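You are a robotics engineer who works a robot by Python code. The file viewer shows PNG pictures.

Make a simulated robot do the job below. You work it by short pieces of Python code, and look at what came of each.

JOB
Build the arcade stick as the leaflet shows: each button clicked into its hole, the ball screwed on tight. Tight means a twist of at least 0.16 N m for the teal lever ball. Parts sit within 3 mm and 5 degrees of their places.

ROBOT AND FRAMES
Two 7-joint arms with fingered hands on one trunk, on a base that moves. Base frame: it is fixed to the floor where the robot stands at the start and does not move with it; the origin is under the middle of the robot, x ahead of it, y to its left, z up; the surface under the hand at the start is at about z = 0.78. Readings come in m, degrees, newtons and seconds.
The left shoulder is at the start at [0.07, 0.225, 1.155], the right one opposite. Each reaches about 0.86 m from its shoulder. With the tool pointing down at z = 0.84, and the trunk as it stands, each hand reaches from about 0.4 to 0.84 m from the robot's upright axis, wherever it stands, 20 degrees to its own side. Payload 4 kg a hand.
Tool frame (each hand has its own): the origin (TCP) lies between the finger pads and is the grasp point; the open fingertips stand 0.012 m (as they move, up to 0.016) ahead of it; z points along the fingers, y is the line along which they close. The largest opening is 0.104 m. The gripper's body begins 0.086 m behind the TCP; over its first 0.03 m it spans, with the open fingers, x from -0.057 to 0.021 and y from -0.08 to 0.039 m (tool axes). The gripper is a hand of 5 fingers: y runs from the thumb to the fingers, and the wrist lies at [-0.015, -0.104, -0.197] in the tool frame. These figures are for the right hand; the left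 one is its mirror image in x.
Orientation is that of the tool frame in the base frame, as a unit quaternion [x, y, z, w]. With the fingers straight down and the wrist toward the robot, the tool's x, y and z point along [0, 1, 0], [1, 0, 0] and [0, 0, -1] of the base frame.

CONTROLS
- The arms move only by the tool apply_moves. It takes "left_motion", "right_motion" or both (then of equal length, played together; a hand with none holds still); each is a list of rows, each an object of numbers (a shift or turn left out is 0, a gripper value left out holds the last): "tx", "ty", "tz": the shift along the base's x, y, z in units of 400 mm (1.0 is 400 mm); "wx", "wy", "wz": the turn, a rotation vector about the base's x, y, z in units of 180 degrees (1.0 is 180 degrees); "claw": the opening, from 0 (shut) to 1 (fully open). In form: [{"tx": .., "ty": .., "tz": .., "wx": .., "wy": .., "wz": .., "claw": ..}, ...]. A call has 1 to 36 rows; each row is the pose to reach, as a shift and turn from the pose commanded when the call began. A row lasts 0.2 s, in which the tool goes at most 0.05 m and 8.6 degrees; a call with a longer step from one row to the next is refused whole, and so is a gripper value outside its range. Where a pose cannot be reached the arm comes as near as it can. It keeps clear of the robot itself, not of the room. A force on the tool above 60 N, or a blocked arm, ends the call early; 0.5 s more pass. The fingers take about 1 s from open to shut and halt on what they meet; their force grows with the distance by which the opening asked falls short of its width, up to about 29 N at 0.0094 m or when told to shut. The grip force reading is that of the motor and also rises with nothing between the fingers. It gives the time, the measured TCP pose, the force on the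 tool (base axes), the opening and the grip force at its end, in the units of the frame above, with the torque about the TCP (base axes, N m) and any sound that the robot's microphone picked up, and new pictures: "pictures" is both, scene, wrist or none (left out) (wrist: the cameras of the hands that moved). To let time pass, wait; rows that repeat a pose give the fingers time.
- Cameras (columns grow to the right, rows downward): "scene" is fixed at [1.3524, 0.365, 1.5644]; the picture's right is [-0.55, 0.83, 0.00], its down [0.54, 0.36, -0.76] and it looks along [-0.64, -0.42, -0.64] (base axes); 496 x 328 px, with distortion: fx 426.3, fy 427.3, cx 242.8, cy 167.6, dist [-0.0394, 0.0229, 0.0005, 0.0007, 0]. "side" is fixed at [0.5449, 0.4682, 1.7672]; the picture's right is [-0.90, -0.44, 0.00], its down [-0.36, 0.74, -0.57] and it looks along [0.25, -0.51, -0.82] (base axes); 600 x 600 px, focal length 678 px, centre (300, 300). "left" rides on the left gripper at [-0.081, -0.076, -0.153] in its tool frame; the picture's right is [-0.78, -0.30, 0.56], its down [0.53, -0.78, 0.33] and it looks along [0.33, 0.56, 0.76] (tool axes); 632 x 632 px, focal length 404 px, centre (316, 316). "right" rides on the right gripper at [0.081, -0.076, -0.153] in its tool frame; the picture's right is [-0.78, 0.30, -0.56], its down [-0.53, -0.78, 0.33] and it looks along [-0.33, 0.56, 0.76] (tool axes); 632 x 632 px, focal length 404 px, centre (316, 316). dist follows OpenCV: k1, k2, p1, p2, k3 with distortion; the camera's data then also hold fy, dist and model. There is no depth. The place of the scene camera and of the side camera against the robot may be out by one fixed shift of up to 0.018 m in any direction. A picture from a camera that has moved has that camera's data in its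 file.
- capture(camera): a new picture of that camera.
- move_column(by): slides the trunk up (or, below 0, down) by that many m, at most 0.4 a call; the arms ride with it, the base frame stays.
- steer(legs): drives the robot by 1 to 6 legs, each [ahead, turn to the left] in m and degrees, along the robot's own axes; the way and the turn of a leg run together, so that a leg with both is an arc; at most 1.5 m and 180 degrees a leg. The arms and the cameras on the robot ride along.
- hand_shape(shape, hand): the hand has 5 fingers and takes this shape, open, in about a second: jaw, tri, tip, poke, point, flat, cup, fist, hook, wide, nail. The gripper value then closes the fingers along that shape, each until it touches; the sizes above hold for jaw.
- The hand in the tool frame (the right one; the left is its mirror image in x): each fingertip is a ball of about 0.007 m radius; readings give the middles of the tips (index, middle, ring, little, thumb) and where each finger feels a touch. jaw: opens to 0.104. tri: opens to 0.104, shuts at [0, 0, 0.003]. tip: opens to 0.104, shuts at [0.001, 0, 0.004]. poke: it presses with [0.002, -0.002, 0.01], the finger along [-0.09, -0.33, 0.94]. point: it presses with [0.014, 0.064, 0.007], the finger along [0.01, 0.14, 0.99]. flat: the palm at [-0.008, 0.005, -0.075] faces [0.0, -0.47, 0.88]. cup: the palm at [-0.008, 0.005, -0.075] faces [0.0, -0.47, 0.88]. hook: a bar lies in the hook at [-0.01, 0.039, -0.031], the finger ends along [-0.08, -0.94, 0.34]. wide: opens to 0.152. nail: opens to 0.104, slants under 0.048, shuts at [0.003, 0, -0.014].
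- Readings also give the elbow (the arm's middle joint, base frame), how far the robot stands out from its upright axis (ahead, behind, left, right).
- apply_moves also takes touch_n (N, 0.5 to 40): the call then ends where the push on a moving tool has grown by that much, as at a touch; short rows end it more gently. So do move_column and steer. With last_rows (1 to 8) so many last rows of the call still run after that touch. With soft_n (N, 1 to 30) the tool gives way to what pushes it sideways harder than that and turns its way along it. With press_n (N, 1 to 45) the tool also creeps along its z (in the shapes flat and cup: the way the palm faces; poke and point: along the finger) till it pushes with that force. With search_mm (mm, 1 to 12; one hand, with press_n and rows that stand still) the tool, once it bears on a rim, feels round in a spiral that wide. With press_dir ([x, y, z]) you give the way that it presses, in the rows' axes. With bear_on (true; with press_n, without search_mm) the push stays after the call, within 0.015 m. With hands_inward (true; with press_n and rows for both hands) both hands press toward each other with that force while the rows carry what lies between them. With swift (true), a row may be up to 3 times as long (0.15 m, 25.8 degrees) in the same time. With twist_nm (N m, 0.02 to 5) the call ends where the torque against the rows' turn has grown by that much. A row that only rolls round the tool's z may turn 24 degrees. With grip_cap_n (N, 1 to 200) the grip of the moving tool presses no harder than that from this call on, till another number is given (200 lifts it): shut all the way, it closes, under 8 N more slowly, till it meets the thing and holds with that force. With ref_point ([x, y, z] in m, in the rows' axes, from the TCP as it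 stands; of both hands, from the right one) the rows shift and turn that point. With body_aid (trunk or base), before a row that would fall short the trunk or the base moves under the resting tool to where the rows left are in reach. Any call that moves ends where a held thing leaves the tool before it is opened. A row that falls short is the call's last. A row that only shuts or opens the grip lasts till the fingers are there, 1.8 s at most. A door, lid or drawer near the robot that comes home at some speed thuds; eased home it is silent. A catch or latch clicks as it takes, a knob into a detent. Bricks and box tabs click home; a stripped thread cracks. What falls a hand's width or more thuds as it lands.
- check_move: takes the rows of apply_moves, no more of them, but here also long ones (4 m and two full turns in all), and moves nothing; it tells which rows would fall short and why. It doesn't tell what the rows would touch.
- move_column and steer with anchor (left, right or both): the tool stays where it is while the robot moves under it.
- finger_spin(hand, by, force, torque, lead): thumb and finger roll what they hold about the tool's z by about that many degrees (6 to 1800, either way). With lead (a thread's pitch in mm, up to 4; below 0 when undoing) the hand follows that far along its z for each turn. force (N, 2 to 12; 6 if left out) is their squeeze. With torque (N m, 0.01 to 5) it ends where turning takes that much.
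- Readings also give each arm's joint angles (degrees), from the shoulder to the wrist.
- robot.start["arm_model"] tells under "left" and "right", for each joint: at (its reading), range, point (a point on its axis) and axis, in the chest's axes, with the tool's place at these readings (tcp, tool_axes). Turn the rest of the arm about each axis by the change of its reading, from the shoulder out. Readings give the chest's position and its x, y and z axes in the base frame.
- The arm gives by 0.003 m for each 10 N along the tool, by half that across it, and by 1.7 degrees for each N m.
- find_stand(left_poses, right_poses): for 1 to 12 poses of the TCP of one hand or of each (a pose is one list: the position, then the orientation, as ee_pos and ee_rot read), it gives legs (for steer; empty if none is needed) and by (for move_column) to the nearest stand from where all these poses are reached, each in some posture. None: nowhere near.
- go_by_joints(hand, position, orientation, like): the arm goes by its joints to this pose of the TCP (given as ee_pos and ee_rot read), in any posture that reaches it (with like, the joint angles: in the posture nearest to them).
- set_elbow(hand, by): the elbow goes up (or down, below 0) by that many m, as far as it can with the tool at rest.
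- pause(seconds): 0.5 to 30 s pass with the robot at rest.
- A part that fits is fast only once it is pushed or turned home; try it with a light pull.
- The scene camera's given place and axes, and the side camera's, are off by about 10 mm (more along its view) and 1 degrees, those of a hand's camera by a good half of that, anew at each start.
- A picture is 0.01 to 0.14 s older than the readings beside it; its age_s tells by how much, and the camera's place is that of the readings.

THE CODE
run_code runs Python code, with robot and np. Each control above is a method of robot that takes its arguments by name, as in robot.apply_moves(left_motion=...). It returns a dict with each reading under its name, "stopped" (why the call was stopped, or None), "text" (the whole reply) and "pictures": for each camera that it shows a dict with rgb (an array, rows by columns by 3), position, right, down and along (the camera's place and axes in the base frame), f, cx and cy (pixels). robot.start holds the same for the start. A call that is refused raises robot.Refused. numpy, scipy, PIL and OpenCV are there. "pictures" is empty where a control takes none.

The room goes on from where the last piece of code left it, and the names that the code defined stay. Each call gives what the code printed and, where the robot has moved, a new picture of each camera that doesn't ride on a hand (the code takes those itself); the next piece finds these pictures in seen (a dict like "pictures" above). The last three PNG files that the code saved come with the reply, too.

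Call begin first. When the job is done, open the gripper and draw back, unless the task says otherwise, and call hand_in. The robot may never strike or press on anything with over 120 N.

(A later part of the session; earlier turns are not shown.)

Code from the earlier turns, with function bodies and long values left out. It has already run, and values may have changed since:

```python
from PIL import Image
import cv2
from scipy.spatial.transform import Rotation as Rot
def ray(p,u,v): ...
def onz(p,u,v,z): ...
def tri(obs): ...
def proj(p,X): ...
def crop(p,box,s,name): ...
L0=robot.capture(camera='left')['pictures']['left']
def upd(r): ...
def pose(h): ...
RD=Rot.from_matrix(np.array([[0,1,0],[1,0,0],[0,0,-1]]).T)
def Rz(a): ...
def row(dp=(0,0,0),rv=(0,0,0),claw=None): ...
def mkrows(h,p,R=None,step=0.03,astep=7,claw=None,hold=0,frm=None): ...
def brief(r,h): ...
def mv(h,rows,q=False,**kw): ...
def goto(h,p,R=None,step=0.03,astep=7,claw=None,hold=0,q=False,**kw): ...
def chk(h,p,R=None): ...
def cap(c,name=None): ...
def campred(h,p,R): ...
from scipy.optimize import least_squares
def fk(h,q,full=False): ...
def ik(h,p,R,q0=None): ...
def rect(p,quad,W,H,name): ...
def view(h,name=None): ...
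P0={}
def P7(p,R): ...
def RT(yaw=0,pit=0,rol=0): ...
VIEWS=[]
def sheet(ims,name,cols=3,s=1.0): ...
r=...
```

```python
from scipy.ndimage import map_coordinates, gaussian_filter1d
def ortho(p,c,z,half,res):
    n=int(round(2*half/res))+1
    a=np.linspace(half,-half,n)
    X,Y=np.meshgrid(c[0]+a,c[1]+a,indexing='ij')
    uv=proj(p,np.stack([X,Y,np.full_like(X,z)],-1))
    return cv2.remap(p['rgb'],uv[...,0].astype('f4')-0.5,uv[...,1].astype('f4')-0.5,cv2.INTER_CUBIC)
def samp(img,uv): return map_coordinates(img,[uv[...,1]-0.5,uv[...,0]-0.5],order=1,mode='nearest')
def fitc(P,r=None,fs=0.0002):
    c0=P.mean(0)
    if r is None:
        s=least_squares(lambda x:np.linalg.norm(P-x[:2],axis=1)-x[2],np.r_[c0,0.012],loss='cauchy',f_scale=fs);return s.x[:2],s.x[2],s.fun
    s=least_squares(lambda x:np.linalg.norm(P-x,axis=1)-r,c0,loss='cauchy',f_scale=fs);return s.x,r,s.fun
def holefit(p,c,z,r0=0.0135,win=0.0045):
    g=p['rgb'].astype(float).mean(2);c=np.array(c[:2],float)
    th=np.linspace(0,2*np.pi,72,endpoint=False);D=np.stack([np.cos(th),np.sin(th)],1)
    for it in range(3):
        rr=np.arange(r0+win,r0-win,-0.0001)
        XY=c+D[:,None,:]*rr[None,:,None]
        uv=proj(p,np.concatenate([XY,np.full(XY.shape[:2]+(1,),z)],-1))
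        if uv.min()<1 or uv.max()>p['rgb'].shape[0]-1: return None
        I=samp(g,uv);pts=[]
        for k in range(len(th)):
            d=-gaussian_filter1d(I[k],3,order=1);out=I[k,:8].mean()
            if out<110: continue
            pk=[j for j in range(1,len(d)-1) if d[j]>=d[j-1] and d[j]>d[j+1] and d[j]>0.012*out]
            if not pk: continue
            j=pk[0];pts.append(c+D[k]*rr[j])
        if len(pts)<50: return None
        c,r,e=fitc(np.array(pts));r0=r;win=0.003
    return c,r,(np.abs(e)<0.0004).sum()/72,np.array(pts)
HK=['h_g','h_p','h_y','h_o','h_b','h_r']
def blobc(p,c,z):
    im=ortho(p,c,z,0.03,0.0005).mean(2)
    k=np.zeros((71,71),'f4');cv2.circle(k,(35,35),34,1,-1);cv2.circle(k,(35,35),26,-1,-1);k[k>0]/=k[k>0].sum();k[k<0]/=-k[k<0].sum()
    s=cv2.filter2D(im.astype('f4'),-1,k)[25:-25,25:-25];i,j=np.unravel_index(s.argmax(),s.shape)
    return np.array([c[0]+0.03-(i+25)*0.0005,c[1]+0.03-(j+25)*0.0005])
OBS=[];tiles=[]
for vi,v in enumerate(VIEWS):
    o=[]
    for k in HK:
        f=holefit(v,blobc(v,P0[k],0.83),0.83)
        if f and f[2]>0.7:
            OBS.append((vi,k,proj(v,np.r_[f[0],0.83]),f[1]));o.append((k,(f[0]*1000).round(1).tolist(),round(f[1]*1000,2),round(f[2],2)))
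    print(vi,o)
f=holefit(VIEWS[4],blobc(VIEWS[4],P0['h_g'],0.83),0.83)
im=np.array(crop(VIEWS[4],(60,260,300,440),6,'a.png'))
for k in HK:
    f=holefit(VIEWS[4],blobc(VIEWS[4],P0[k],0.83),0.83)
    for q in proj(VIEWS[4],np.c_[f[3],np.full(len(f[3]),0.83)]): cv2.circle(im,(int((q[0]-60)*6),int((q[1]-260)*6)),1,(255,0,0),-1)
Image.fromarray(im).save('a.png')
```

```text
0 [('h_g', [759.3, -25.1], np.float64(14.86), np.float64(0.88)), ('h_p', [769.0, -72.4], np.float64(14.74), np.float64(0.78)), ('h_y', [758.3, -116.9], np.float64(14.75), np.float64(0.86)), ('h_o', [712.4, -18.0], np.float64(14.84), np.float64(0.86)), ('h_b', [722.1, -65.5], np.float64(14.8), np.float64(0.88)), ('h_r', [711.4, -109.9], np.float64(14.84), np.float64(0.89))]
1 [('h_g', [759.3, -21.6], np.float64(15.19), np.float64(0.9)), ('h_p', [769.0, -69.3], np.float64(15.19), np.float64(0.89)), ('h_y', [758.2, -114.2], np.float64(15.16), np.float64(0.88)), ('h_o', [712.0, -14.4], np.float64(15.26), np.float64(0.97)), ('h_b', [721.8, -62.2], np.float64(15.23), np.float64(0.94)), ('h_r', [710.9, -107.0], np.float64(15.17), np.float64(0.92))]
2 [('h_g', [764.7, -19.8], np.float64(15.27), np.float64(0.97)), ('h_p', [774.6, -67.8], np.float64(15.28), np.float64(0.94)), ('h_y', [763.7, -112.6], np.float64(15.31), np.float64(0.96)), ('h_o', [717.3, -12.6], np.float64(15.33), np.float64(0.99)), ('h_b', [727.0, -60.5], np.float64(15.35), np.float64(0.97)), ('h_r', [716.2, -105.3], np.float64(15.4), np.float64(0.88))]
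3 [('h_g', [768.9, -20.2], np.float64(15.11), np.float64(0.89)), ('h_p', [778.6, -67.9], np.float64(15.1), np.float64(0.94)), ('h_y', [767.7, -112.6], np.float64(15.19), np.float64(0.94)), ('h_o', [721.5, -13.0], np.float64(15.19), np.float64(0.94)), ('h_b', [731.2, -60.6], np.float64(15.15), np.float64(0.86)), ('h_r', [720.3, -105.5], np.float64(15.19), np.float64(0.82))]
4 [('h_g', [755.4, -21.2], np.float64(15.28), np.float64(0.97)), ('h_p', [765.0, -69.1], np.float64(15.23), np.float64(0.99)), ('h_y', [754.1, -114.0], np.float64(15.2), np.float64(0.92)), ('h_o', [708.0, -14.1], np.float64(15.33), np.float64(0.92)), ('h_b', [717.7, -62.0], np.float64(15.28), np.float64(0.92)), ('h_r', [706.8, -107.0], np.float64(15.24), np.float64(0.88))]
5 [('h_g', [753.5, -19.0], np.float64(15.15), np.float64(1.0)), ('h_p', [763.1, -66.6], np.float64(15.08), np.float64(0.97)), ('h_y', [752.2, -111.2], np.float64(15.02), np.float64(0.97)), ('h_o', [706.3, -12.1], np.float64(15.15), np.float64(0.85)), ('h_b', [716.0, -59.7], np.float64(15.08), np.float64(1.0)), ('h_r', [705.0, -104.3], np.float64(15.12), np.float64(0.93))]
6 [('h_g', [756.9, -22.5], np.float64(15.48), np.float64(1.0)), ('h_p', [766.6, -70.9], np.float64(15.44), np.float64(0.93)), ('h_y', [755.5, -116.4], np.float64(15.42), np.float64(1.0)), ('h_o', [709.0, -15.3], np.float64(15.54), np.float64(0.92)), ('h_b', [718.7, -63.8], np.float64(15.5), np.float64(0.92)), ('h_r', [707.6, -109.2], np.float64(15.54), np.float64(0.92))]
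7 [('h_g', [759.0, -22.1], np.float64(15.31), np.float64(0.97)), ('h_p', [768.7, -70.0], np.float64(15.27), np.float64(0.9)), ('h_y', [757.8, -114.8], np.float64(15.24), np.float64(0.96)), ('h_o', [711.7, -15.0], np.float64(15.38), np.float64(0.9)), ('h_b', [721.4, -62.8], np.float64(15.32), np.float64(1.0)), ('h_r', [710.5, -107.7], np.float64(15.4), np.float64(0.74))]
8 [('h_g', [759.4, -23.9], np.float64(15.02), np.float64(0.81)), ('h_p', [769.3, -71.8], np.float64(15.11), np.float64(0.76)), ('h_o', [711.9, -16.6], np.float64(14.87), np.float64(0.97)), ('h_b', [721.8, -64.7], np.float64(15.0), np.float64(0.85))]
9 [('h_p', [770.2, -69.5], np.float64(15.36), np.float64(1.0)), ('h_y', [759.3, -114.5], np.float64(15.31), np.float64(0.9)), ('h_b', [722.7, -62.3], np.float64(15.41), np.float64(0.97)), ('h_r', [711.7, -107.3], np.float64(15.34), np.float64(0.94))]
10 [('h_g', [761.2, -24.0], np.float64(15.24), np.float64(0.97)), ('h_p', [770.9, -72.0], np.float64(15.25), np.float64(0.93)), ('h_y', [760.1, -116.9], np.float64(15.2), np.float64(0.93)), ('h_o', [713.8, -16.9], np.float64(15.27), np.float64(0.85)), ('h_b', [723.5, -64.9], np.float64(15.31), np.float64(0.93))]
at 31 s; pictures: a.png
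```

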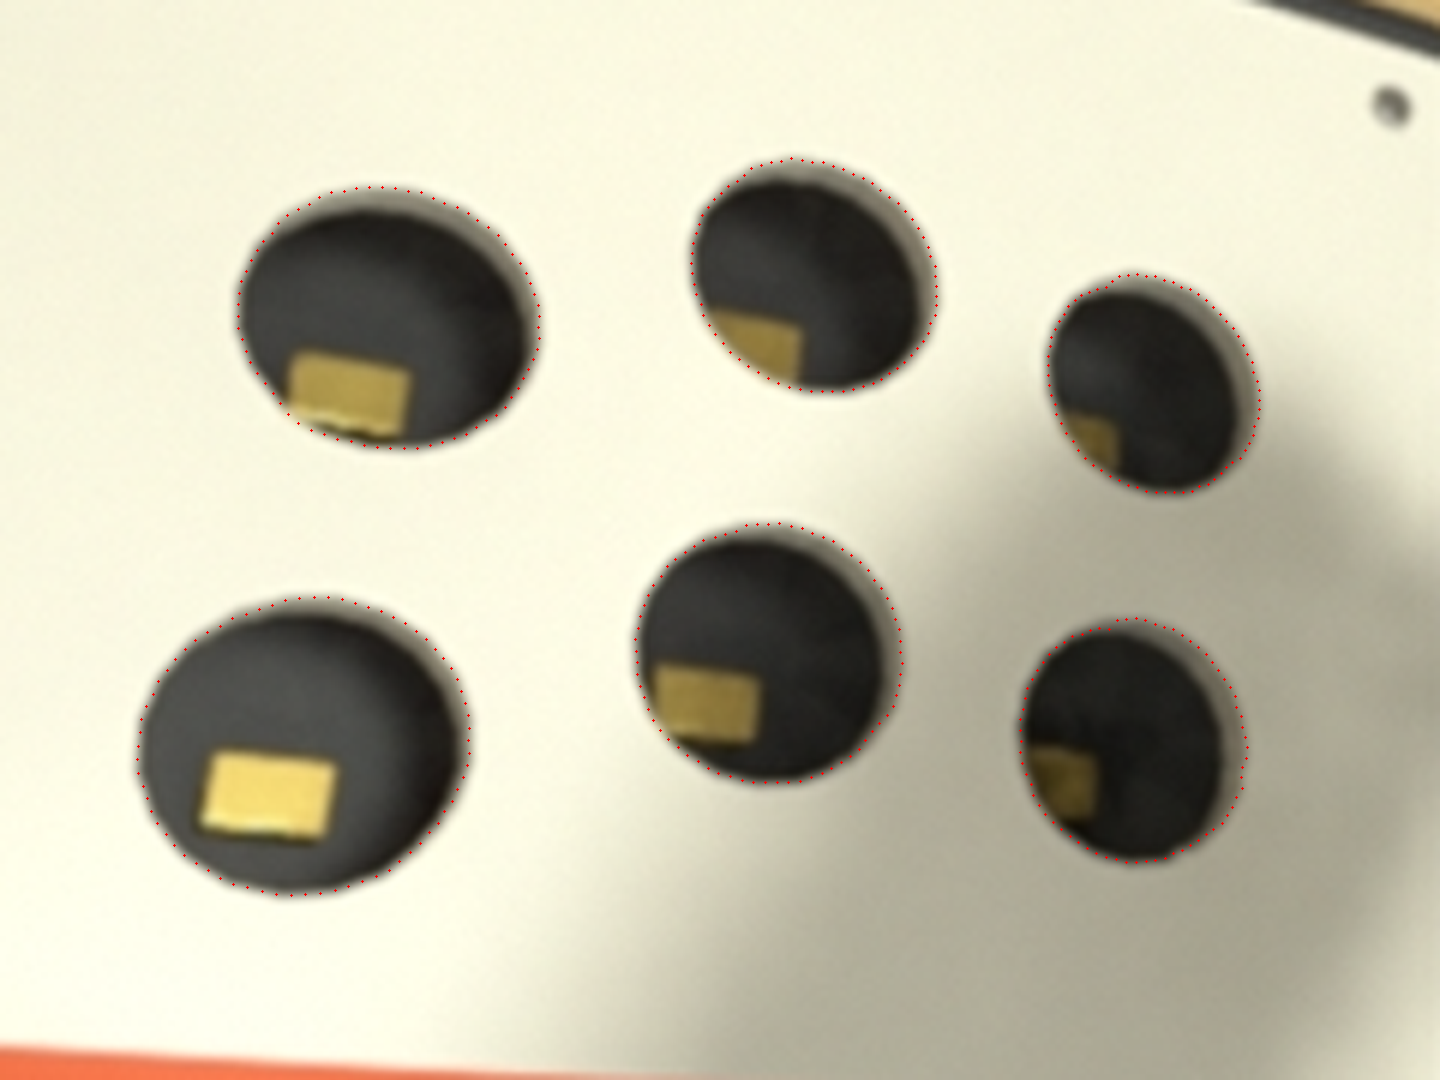

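```python
def camfix(p,d,n=None):
    A=np.array([p['right'],p['down'],p['along']]).T
    U,_,Vt=np.linalg.svd(A);A=U@Vt
    pos=np.array(p['position'])+A@d[:3];A2=A@Rot.from_rotvec(d[3:6]).as_matrix()
    if n is not None:
        c=p['tcp'][0] if 'tcp' in p else pos
        Rn=Rot.from_rotvec(n[3:]).as_matrix();pos=c+Rn@(pos-c)+n[:3];A2=Rn@A2
    q=dict(p);q.update(position=pos,right=A2[:,0],down=A2[:,1],along=A2[:,2])
    if len(d)>6: q['f']=p['f']*(1+d[6])
    return q
def bundle(views,obs,hands,sp=0.001,sr=0.003):
    nv=len(views)
    def un(x):
        D={h:x[6*i:6*i+6] for i,h in enumerate(hands)};o=6*len(hands)
        H={k:np.r_[x[o+2*i:o+2*i+2],x[o+12]] for i,k in enumerate(HK)}
        return D,H,x[o+13:].reshape(nv,6)
    def f(x):
        D,H,N=un(x);C=[camfix(v,D[v['hand']],N[i]) for i,v in enumerate(views)]
        r=[(proj(C[vi],H[k])-uv)/0.25 for vi,k,uv,_ in obs]
        r+=[(N/np.array([sp]*3+[sr]*3)).ravel()]+[D[h]/np.array([0.005]*3+[0.01]*3) for h in hands]
        return np.concatenate(r)
    x0=np.r_[np.zeros(6*len(hands)),np.concatenate([P0[k][:2] for k in HK]),0.83,np.zeros(6*nv)]
    s=least_squares(f,x0,x_scale=0.001)
    cov=np.linalg.inv(s.jac.T@s.jac);D,H,N=un(s.x)
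    print('rms px',np.sqrt(np.mean(s.fun[:2*len(obs)]**2))*0.25,'sd',(np.sqrt(np.diag(cov))[:6*len(hands)+13]*1000).round(1))
    return D,H,N
D,H,N=bundle(VIEWS,OBS,['right'])
print((D['right']*1000).round(2));print({k:v.round(4).tolist() for k,v in H.items()});print((N*1000).round(1))
for v in VIEWS:
    p,R=v['tcp'];print((R.inv().apply(v['position']-p)*1000).round(1),R.inv().apply(v['along']).round(4))
```

```text
rms px 0.048362366838833624 sd [1.4 1.2 1.5 3.5 3.  4.1 0.8 0.8 0.8 0.8 0.8 0.9 0.7 0.7 0.7 0.7 0.8 0.8
 2.5]
[-3.85 -3.9   0.87  6.68 -5.43  1.49]
{'h_g': [0.7588, -0.0143, 0.8384], 'h_p': [0.7682, -0.0604, 0.8384], 'h_y': [0.7578, -0.1036, 0.8384], 'h_o': [0.713, -0.0076, 0.8384], 'h_b': [0.7225, -0.0537, 0.8384], 'h_r': [0.7121, -0.0969, 0.8384]}
[[ 0.6  0.7 -0.   1.7 -1.1  0.2]
 [ 0.7 -0.2 -0.2  0.  -0.9  0.1]
 [ 0.4 -0.6  0.4 -0.4 -0.5  0.5]
 [-1.  -0.3 -0.1 -0.7  0.7  0.8]
 [ 0.8  0.4 -0.2  0.5 -0.8  0.2]
 [-0.4  0.2  0.1 -0.2  0.3 -0.5]
 [ 0.4 -0.4 -0.  -0.8  0.2  0.6]
 [-0.8 -0.4  0.3 -0.2  0.6 -1.7]
 [-0.7  0.5 -1.1  1.1  1.6  0.5]
 [-0.1 -0.1  0.3 -0.  -0.2 -0.2]
 [ 0.   0.   0.6 -0.5 -0.6 -0.2]]
[  79.9  -74.8 -153.4] [-0.3332  0.5535  0.7633]
[  80.2  -78.  -153.6] [-0.3327  0.5548  0.7626]
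[  82.6  -76.9 -153. ] [-0.335   0.5571  0.7598]
[  82.1  -75.8 -153.5] [-0.3346  0.5562  0.7607]
[  79.6  -75.7 -152.7] [-0.3344  0.554   0.7624]
[  80.3  -74.9 -153.4] [-0.3344  0.5547  0.7619]
[  80.1  -77.1 -153.9] [-0.3335  0.5559  0.7614]
[  82.6  -76.  -153.8] [-0.332   0.5573  0.7611]
[  81.3  -77.6 -154.1] [-0.3334  0.5591  0.7591]
[  80.7  -75.8 -153.2] [-0.3343  0.554   0.7624]
[  80.6  -77.7 -152.3] [-0.334   0.5562  0.761 ]
at 31 s; pictures: none, as the robot has not moved
```

```python
r=goto('right',(0.66,-0.05,0.97),RT(-10),q=True)
r=upd(robot.hand_shape(shape='tri',hand='right'));print(r['right_fingertips'],r['right_width'])
BV=[]
for p,R in [((0.56,-0.10,0.93),RT(-10)),((0.50,-0.12,0.92),RT(-25)),((0.52,-0.06,0.90),RT(-45))]:
    r=goto('right',p,R,hold=2,q=True);print(r['stopped'],r['right_ee_pos'],r['right_joint angles'],r['right_elbow'],r['chest position'])
    BV.append(view('right'))
sheet(BV,'a.png',s=1)
```

```text
[[0.0087, 0.058, 0.0035], [-0.0091, 0.0596, 0.0043], [-0.0245, -0.0072, -0.0511], [-0.0355, -0.0092, -0.0546], [0.0001, -0.0582, 0.0018]] 0.1022
None [0.561, -0.0998, 0.9275] [103.7, 34.1, -111.2, 127.1, -125.5, 82.4, -70.5] [0.4379, -0.3919, 1.2128] [0.0912, 0.0003, 1.1579]
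None [0.5001, -0.1201, 0.9208] [101.6, 31.8, -110.5, 136.4, -122.3, 97.4, -48.7] [0.4449, -0.3833, 1.2051] [0.0909, -0.0, 1.1579]
None [0.5192, -0.0604, 0.9002] [101.7, 13.5, -111.9, 118.4, -107.4, 99.5, -30.3] [0.4804, -0.2804, 1.2102] [0.091, -0.0006, 1.1567]
at 37 s; pictures: scene, side, a.png
```

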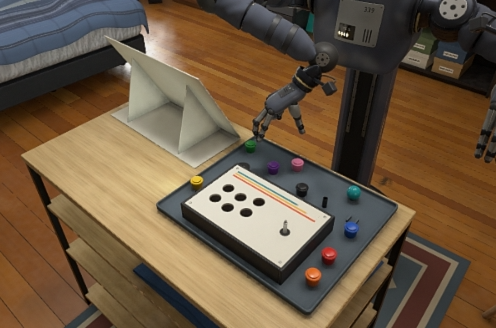

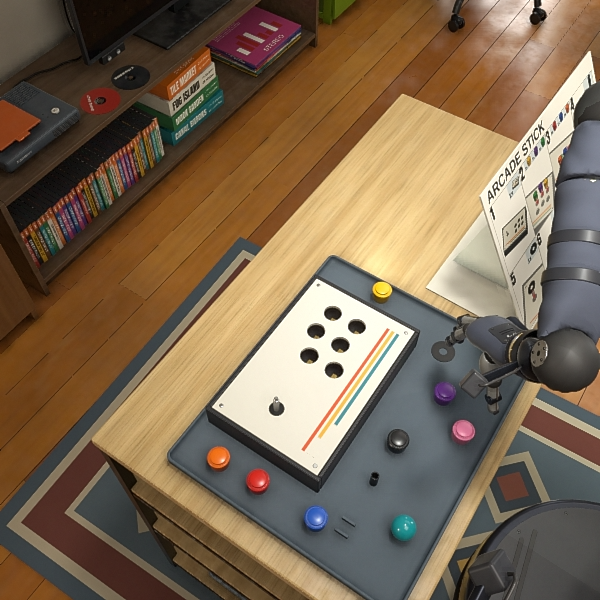

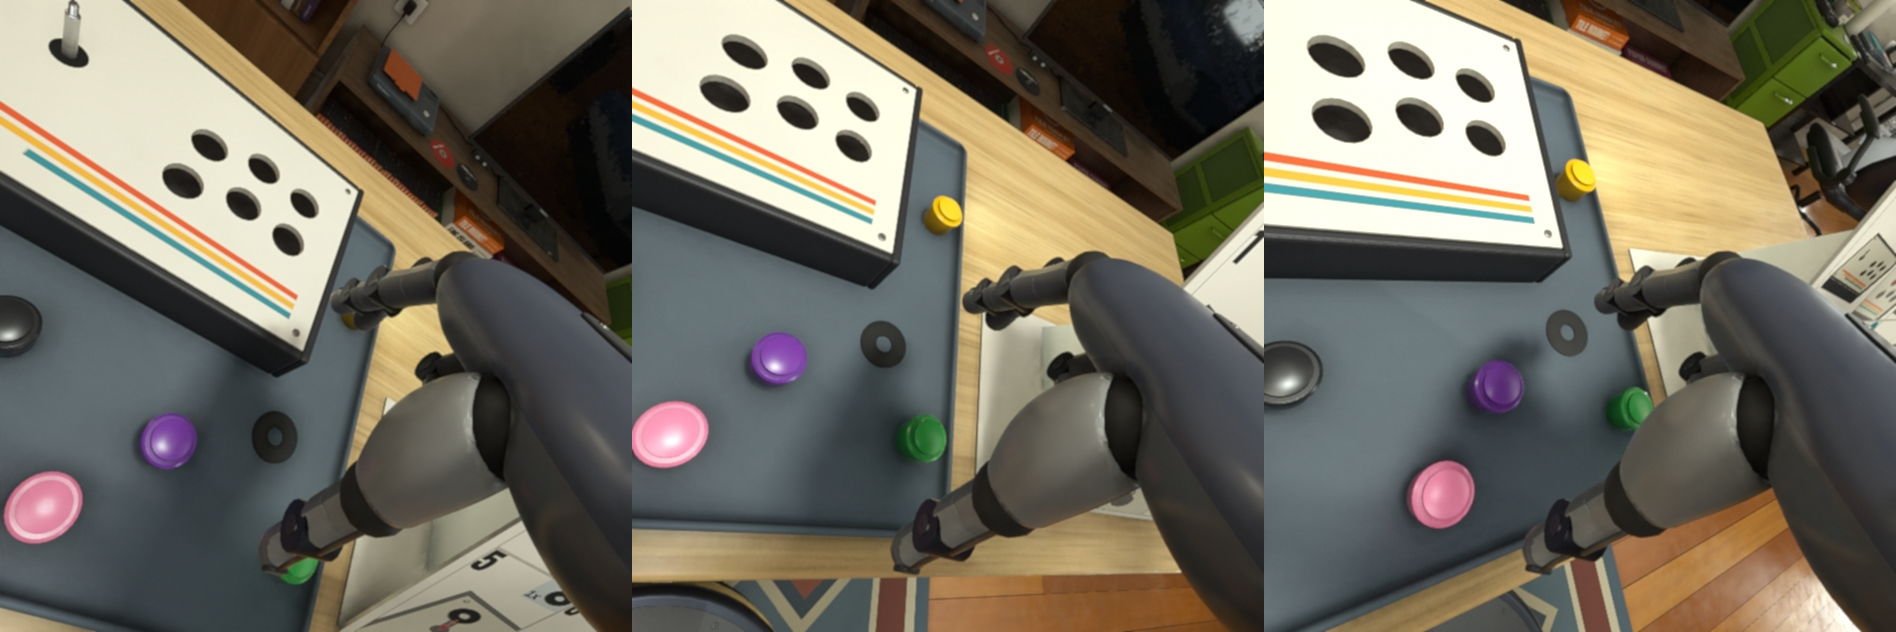

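```python
DD={'right':D['right'],'left':np.zeros(6)}
def cf(v): return camfix(v,DD[v['hand']])
def zoom(v,uv,half=40,s=8):
    u,w=int(uv[0]),int(uv[1]);return crop(v,(u-half,w-half,u+half,w+half),s,'tmp.png')
ims=[zoom(BV[1],(311,214)),zoom(BV[2],(312,179)),zoom(BV[1],(147,358)),zoom(BV[2],(233,386)),zoom(VIEWS[3],(48,141)),zoom(VIEWS[10],(60,154))]
sheet(ims,'a.png')
sheet([zoom(BV[0],(70,40)),zoom(VIEWS[2],(150,145)),zoom(BV[2],(303,333)),zoom(L0,(552,208)),zoom(L0,(585,230)),zoom(L0,(584,42))],'b.png')
```

```text
at 37 s; pictures: a.png, tmp.png, b.png
```

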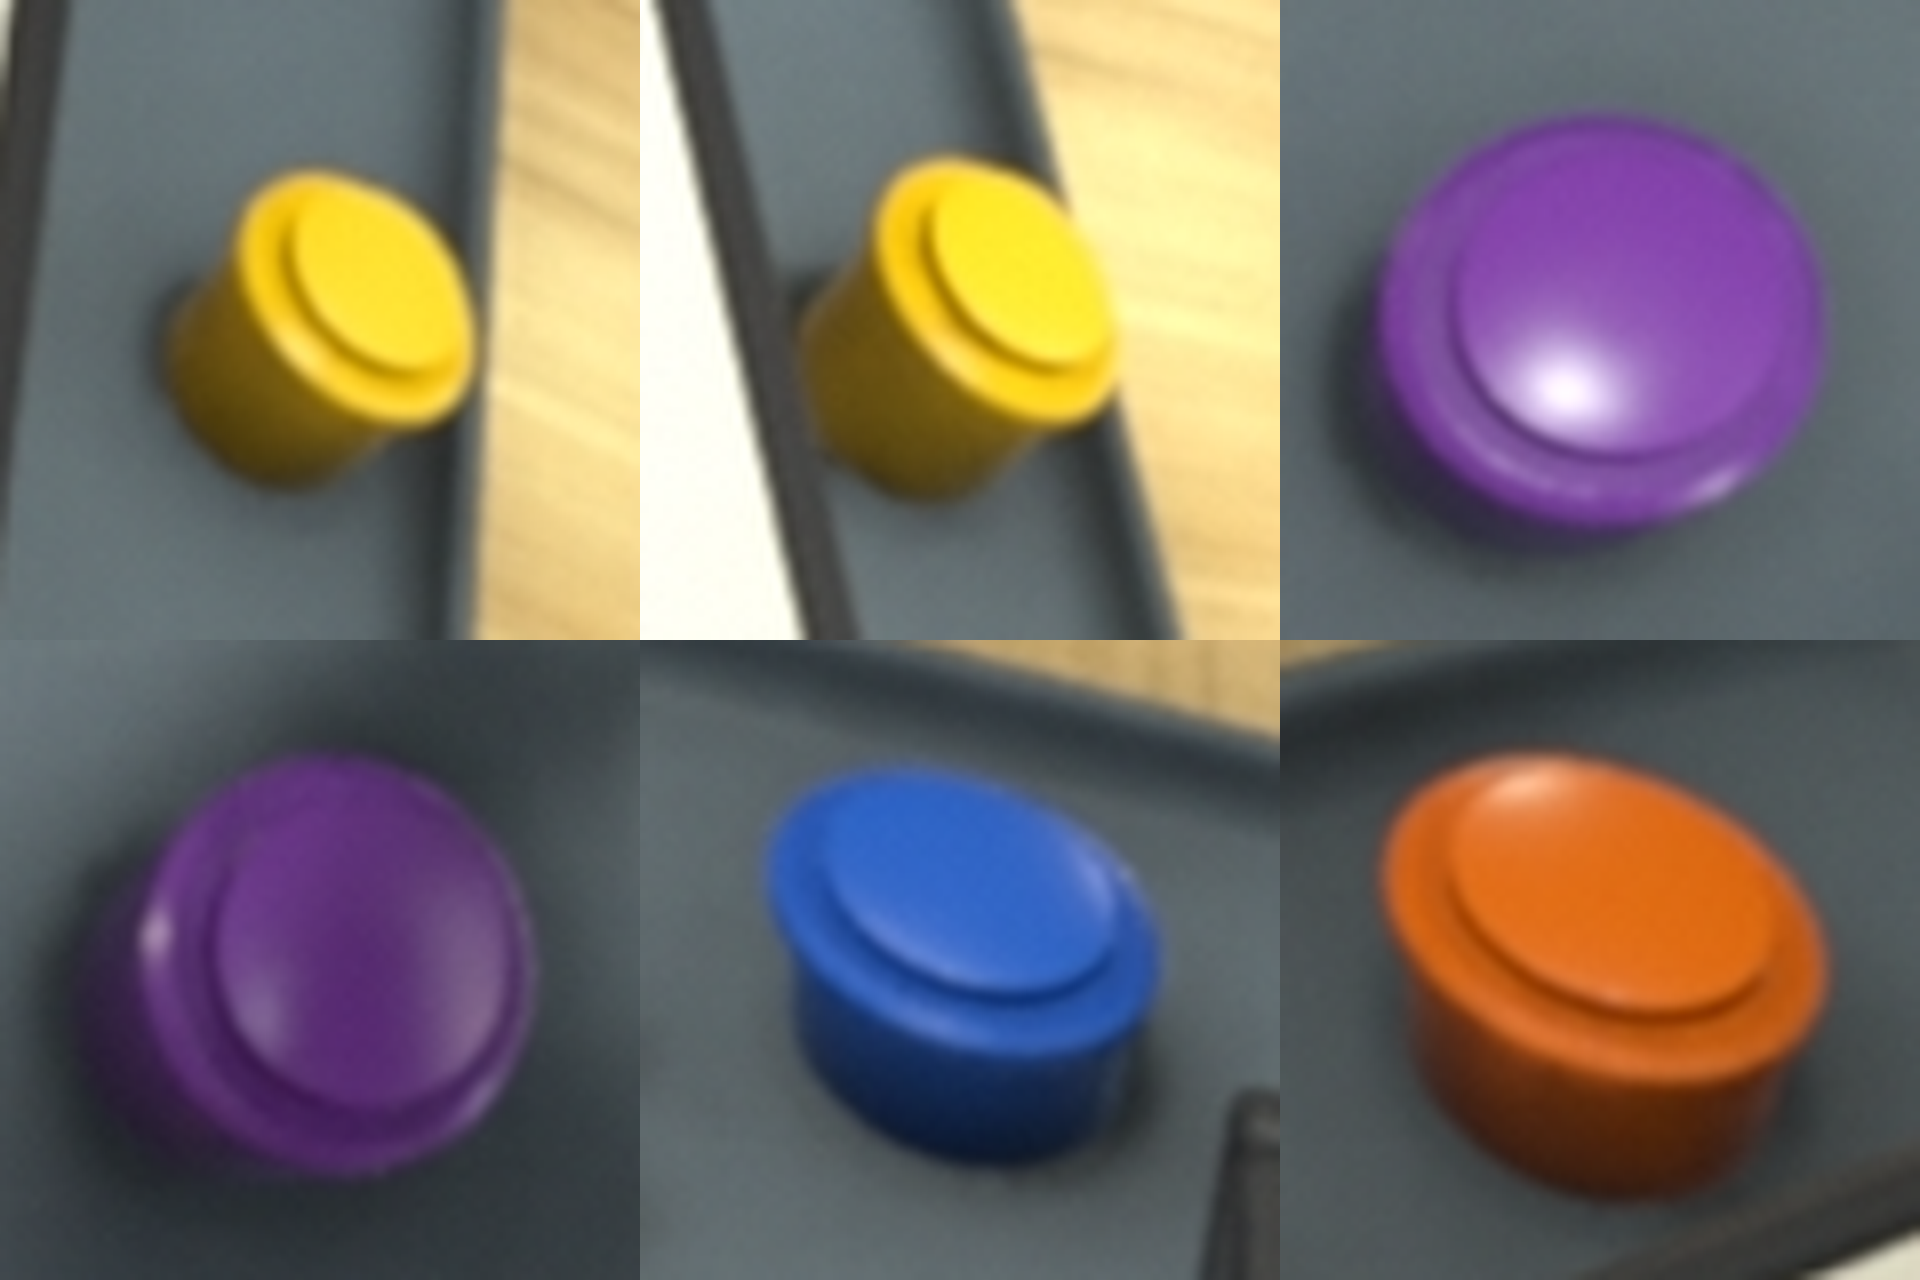

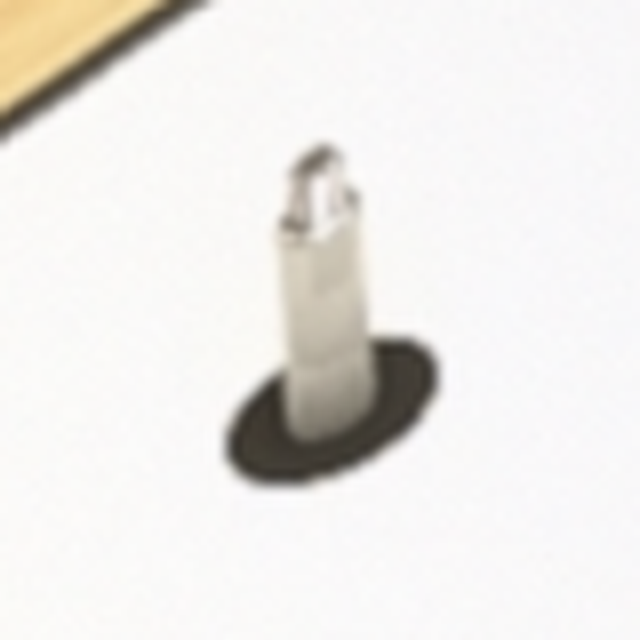

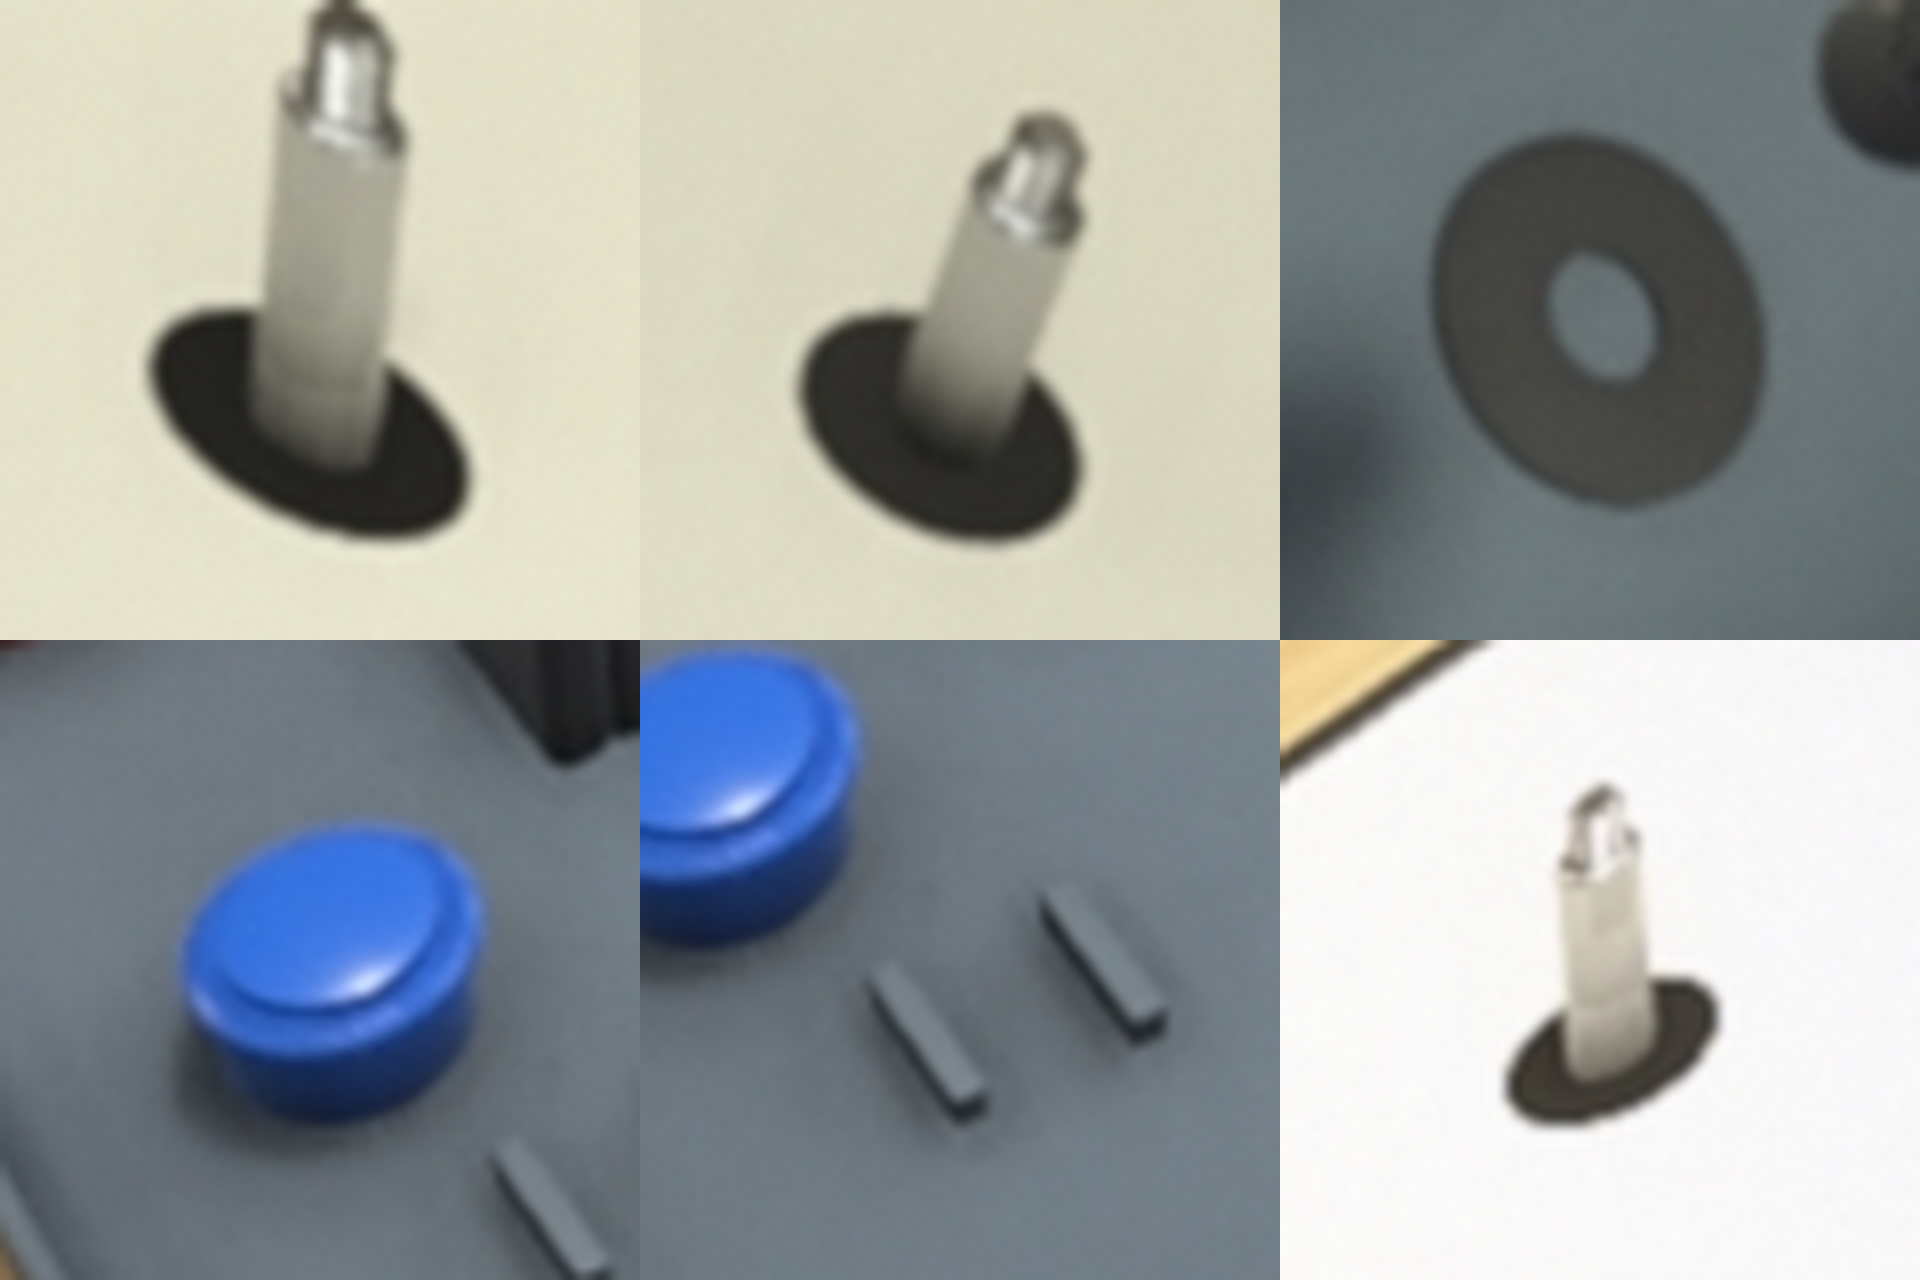

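```python
def zoom(v,uv,half=40,s=8):
    u,w=int(uv[0]),int(uv[1]);im=Image.fromarray(v['rgb']).crop((u-half,w-half,u+half,w+half));return im.resize((int(2*half*s),)*2,Image.LANCZOS)
def detect(views,keys=HK):
    obs=[]
    for vi,v in enumerate(views):
        c=cf(v)
        for k in keys:
            if v.get('filled') and k in v['filled']: continue
            z=H[k][2];f=holefit(c,blobc(c,H[k],z),z,0.0147,0.0035)
            if f and f[2]>0.7 and abs(f[1]-0.0148)<0.0008: obs.append((vi,k,proj(c,np.r_[f[0],z]),f[1]))
    return obs
OBS=detect(VIEWS);print(len(OBS),np.mean([o[3] for o in OBS]))
D,H,N=bundle(VIEWS,OBS,['right'],0.0006,0.001);DD['right']=D['right']
print((D['right']*1000).round(2));print({k:v.round(4).tolist() for k,v in H.items()});print((N*1000).round(1))
CV=[camfix(v,DD['right'],N[i]) for i,v in enumerate(VIEWS)]
HUE={'yellow':(15,35),'purple':(125,152),'green':(55,85),'blue':(103,122),'red':(172,184),'orange':(6,18),'ball':(84,96),'pink':(155,175)}
def contour(v,key,X,half=50,up=4,smin=110):
    uv=proj(v,X);u,w=int(uv[0]),int(uv[1])
    im=np.array(Image.fromarray(v['rgb']).crop((u-half,w-half,u+half,w+half)).resize((2*half*up,)*2,Image.BICUBIC))
    hsv=cv2.cvtColor(im,cv2.COLOR_RGB2HSV).astype(int);lo,hi=HUE[key]
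    m=(((hsv[...,0]-lo)%180<=hi-lo)&(hsv[...,1]>smin)&(hsv[...,2]>25)).astype('u1')
    m=cv2.morphologyEx(m,cv2.MORPH_OPEN,np.ones((5,5),'u1'))
    cs,_=cv2.findContours(m,cv2.RETR_EXTERNAL,cv2.CHAIN_APPROX_NONE)
    if not cs: return None
    c=max(cs,key=lambda c:cv2.contourArea(c)/(1+np.linalg.norm(c[:,0].mean(0)-half*up)/60)**2)[::6,0].astype(float)
    return (c+0.5)/up+[u-half,w-half]
TH=np.linspace(0,2*np.pi,48,endpoint=False);CIR=np.stack([np.cos(TH),np.sin(TH),0*TH],1)
def hulls(v,c,parts,R=None):
    out=[]
    for part in parts:
        P=np.concatenate([CIR*r+[0,0,z] for r,z in part])
        if R is not None: P=R.apply(P)
        uv=proj(v,P+c);idx=cv2.convexHull(uv.astype('f4'),returnPoints=False)[:,0];out.append(uv[idx])
    return out
def sdist(hs,pts):
    ds=[]
    for h in hs:
        e=np.roll(h,-1,0)-h;n=np.stack([e[:,1],-e[:,0]],1);n/=np.linalg.norm(n,axis=1)[:,None]+1e-12
        if ((h.mean(0)-h)*n).sum()>0:n=-n
        ds.append((pts@n.T-(n*h).sum(1)).max(1))
    return np.min(ds,0)
def overlay(v,hs,pts=None,half=45,s=7):
    uv=np.concatenate(hs).mean(0);im=np.array(zoom(v,uv,half,s));o=np.array([int(uv[0]),int(uv[1])])-half
    for h in hs: cv2.polylines(im,[((h-o)*s).astype('i4')],True,(255,255,255),1,cv2.LINE_AA)
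    if pts is not None:
        for q in (pts-o)*s: cv2.circle(im,(int(q[0]),int(q[1])),1,(0,255,255),-1)
    return im
def bparts(g): # c = centre of the flange
    rb,L,rf,t,rc,hc=g
    return [[(rb,-L),(rb,0)],[(rf-0.0005,-t/2),(rf,0),(rf-0.0005,t/2)],[(rc,0),(rc,hc-0.0015),(rc*0.6,hc)]]
data=[('yellow',i) for i in (0,3,4,5,9,10,12,13)]+[('purple',i) for i in (0,11,12,13)]+[('green',12),('blue',3),('orange',0),('orange',8),('orange',10),('red',8),('red',0)]
CS=[(k,i,contour(CV[i],k,P0[k]+[-0.005,0.004,0],smin=150 if k=='yellow' else 100)) for k,i in data]
ks=['yellow','purple','green','blue','orange','red']
def f(x):
    g=[x[0],x[1],x[2],0.003,0.0125,x[3]]
    return np.concatenate([sdist(hulls(CV[i],np.r_[x[5+2*ks.index(k):7+2*ks.index(k)],x[4]],bparts(g)),c) for k,i,c in CS])
s=least_squares(f,np.r_[0.0145,0.022,0.0168,0.005,0.81,np.concatenate([P0[k][:2]+[-0.005,0.004] for k in ks])],x_scale=0.001,loss='cauchy',f_scale=0.7)
x=s.x;print(x.round(4));G=[x[0],x[1],x[2],0.003,0.0125,x[3]]
B={k:np.r_[x[5+2*j:7+2*j],x[4]] for j,k in enumerate(ks)}
sheet([overlay(CV[i],hulls(CV[i],B[k],bparts(G)),c,45,4) for k,i,c in CS],'a.png',5)
```

```text
79 0.014643232413807331
rms px 0.06696345901081412 sd [0.8 0.6 0.8 1.7 1.7 1.7 0.4 0.4 0.5 0.5 0.5 0.5 0.4 0.4 0.4 0.4 0.4 0.5
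 1.2]
[-3.53 -4.53  1.56  4.62 -6.09  2.94]
{'h_g': [0.7588, -0.0143, 0.8391], 'h_p': [0.7681, -0.0603, 0.8391], 'h_y': [0.7576, -0.1032, 0.8391], 'h_o': [0.7132, -0.0076, 0.8391], 'h_b': [0.7226, -0.0535, 0.8391], 'h_r': [0.7121, -0.0965, 0.8391]}
[[ 1.   1.   0.   0.7 -0.6  0.3]
 [ 0.7  0.  -0.2  0.  -0.3  0.1]
 [ 0.4 -0.5  0.4 -0.1 -0.2  0.2]
 [-0.8 -0.3 -0.3 -0.2  0.3  0.2]
 [ 0.8  0.7 -0.2  0.2 -0.2  0.1]
 [-0.3  0.3 -0.   0.   0.1 -0.1]
 [ 0.2 -0.3  0.2 -0.2  0.   0.3]
 [-0.9 -0.5  0.2 -0.1  0.2 -0.7]
 [-0.8  0.6 -0.8  0.3  0.4  0.1]
 [-0.2 -0.   0.  -0.   0.1  0.1]
 [ 0.2 -0.2  0.6 -0.2 -0.2 -0. ]
 [ 0.3 -0.6  0.5 -0.2 -0.5 -0.2]
 [-0.8  0.1 -0.5  0.2  0.5 -0. ]
 [ 0.2 -0.3  0.   0.   0.1 -0.4]]
[ 0.0131  0.0213  0.0169 -0.0094  0.8102  0.7063 -0.2023  0.5454 -0.0625
  0.4964 -0.1661  0.6465  0.2047  0.8132  0.186   0.7448  0.1916]
at 37 s; pictures: a.png
```

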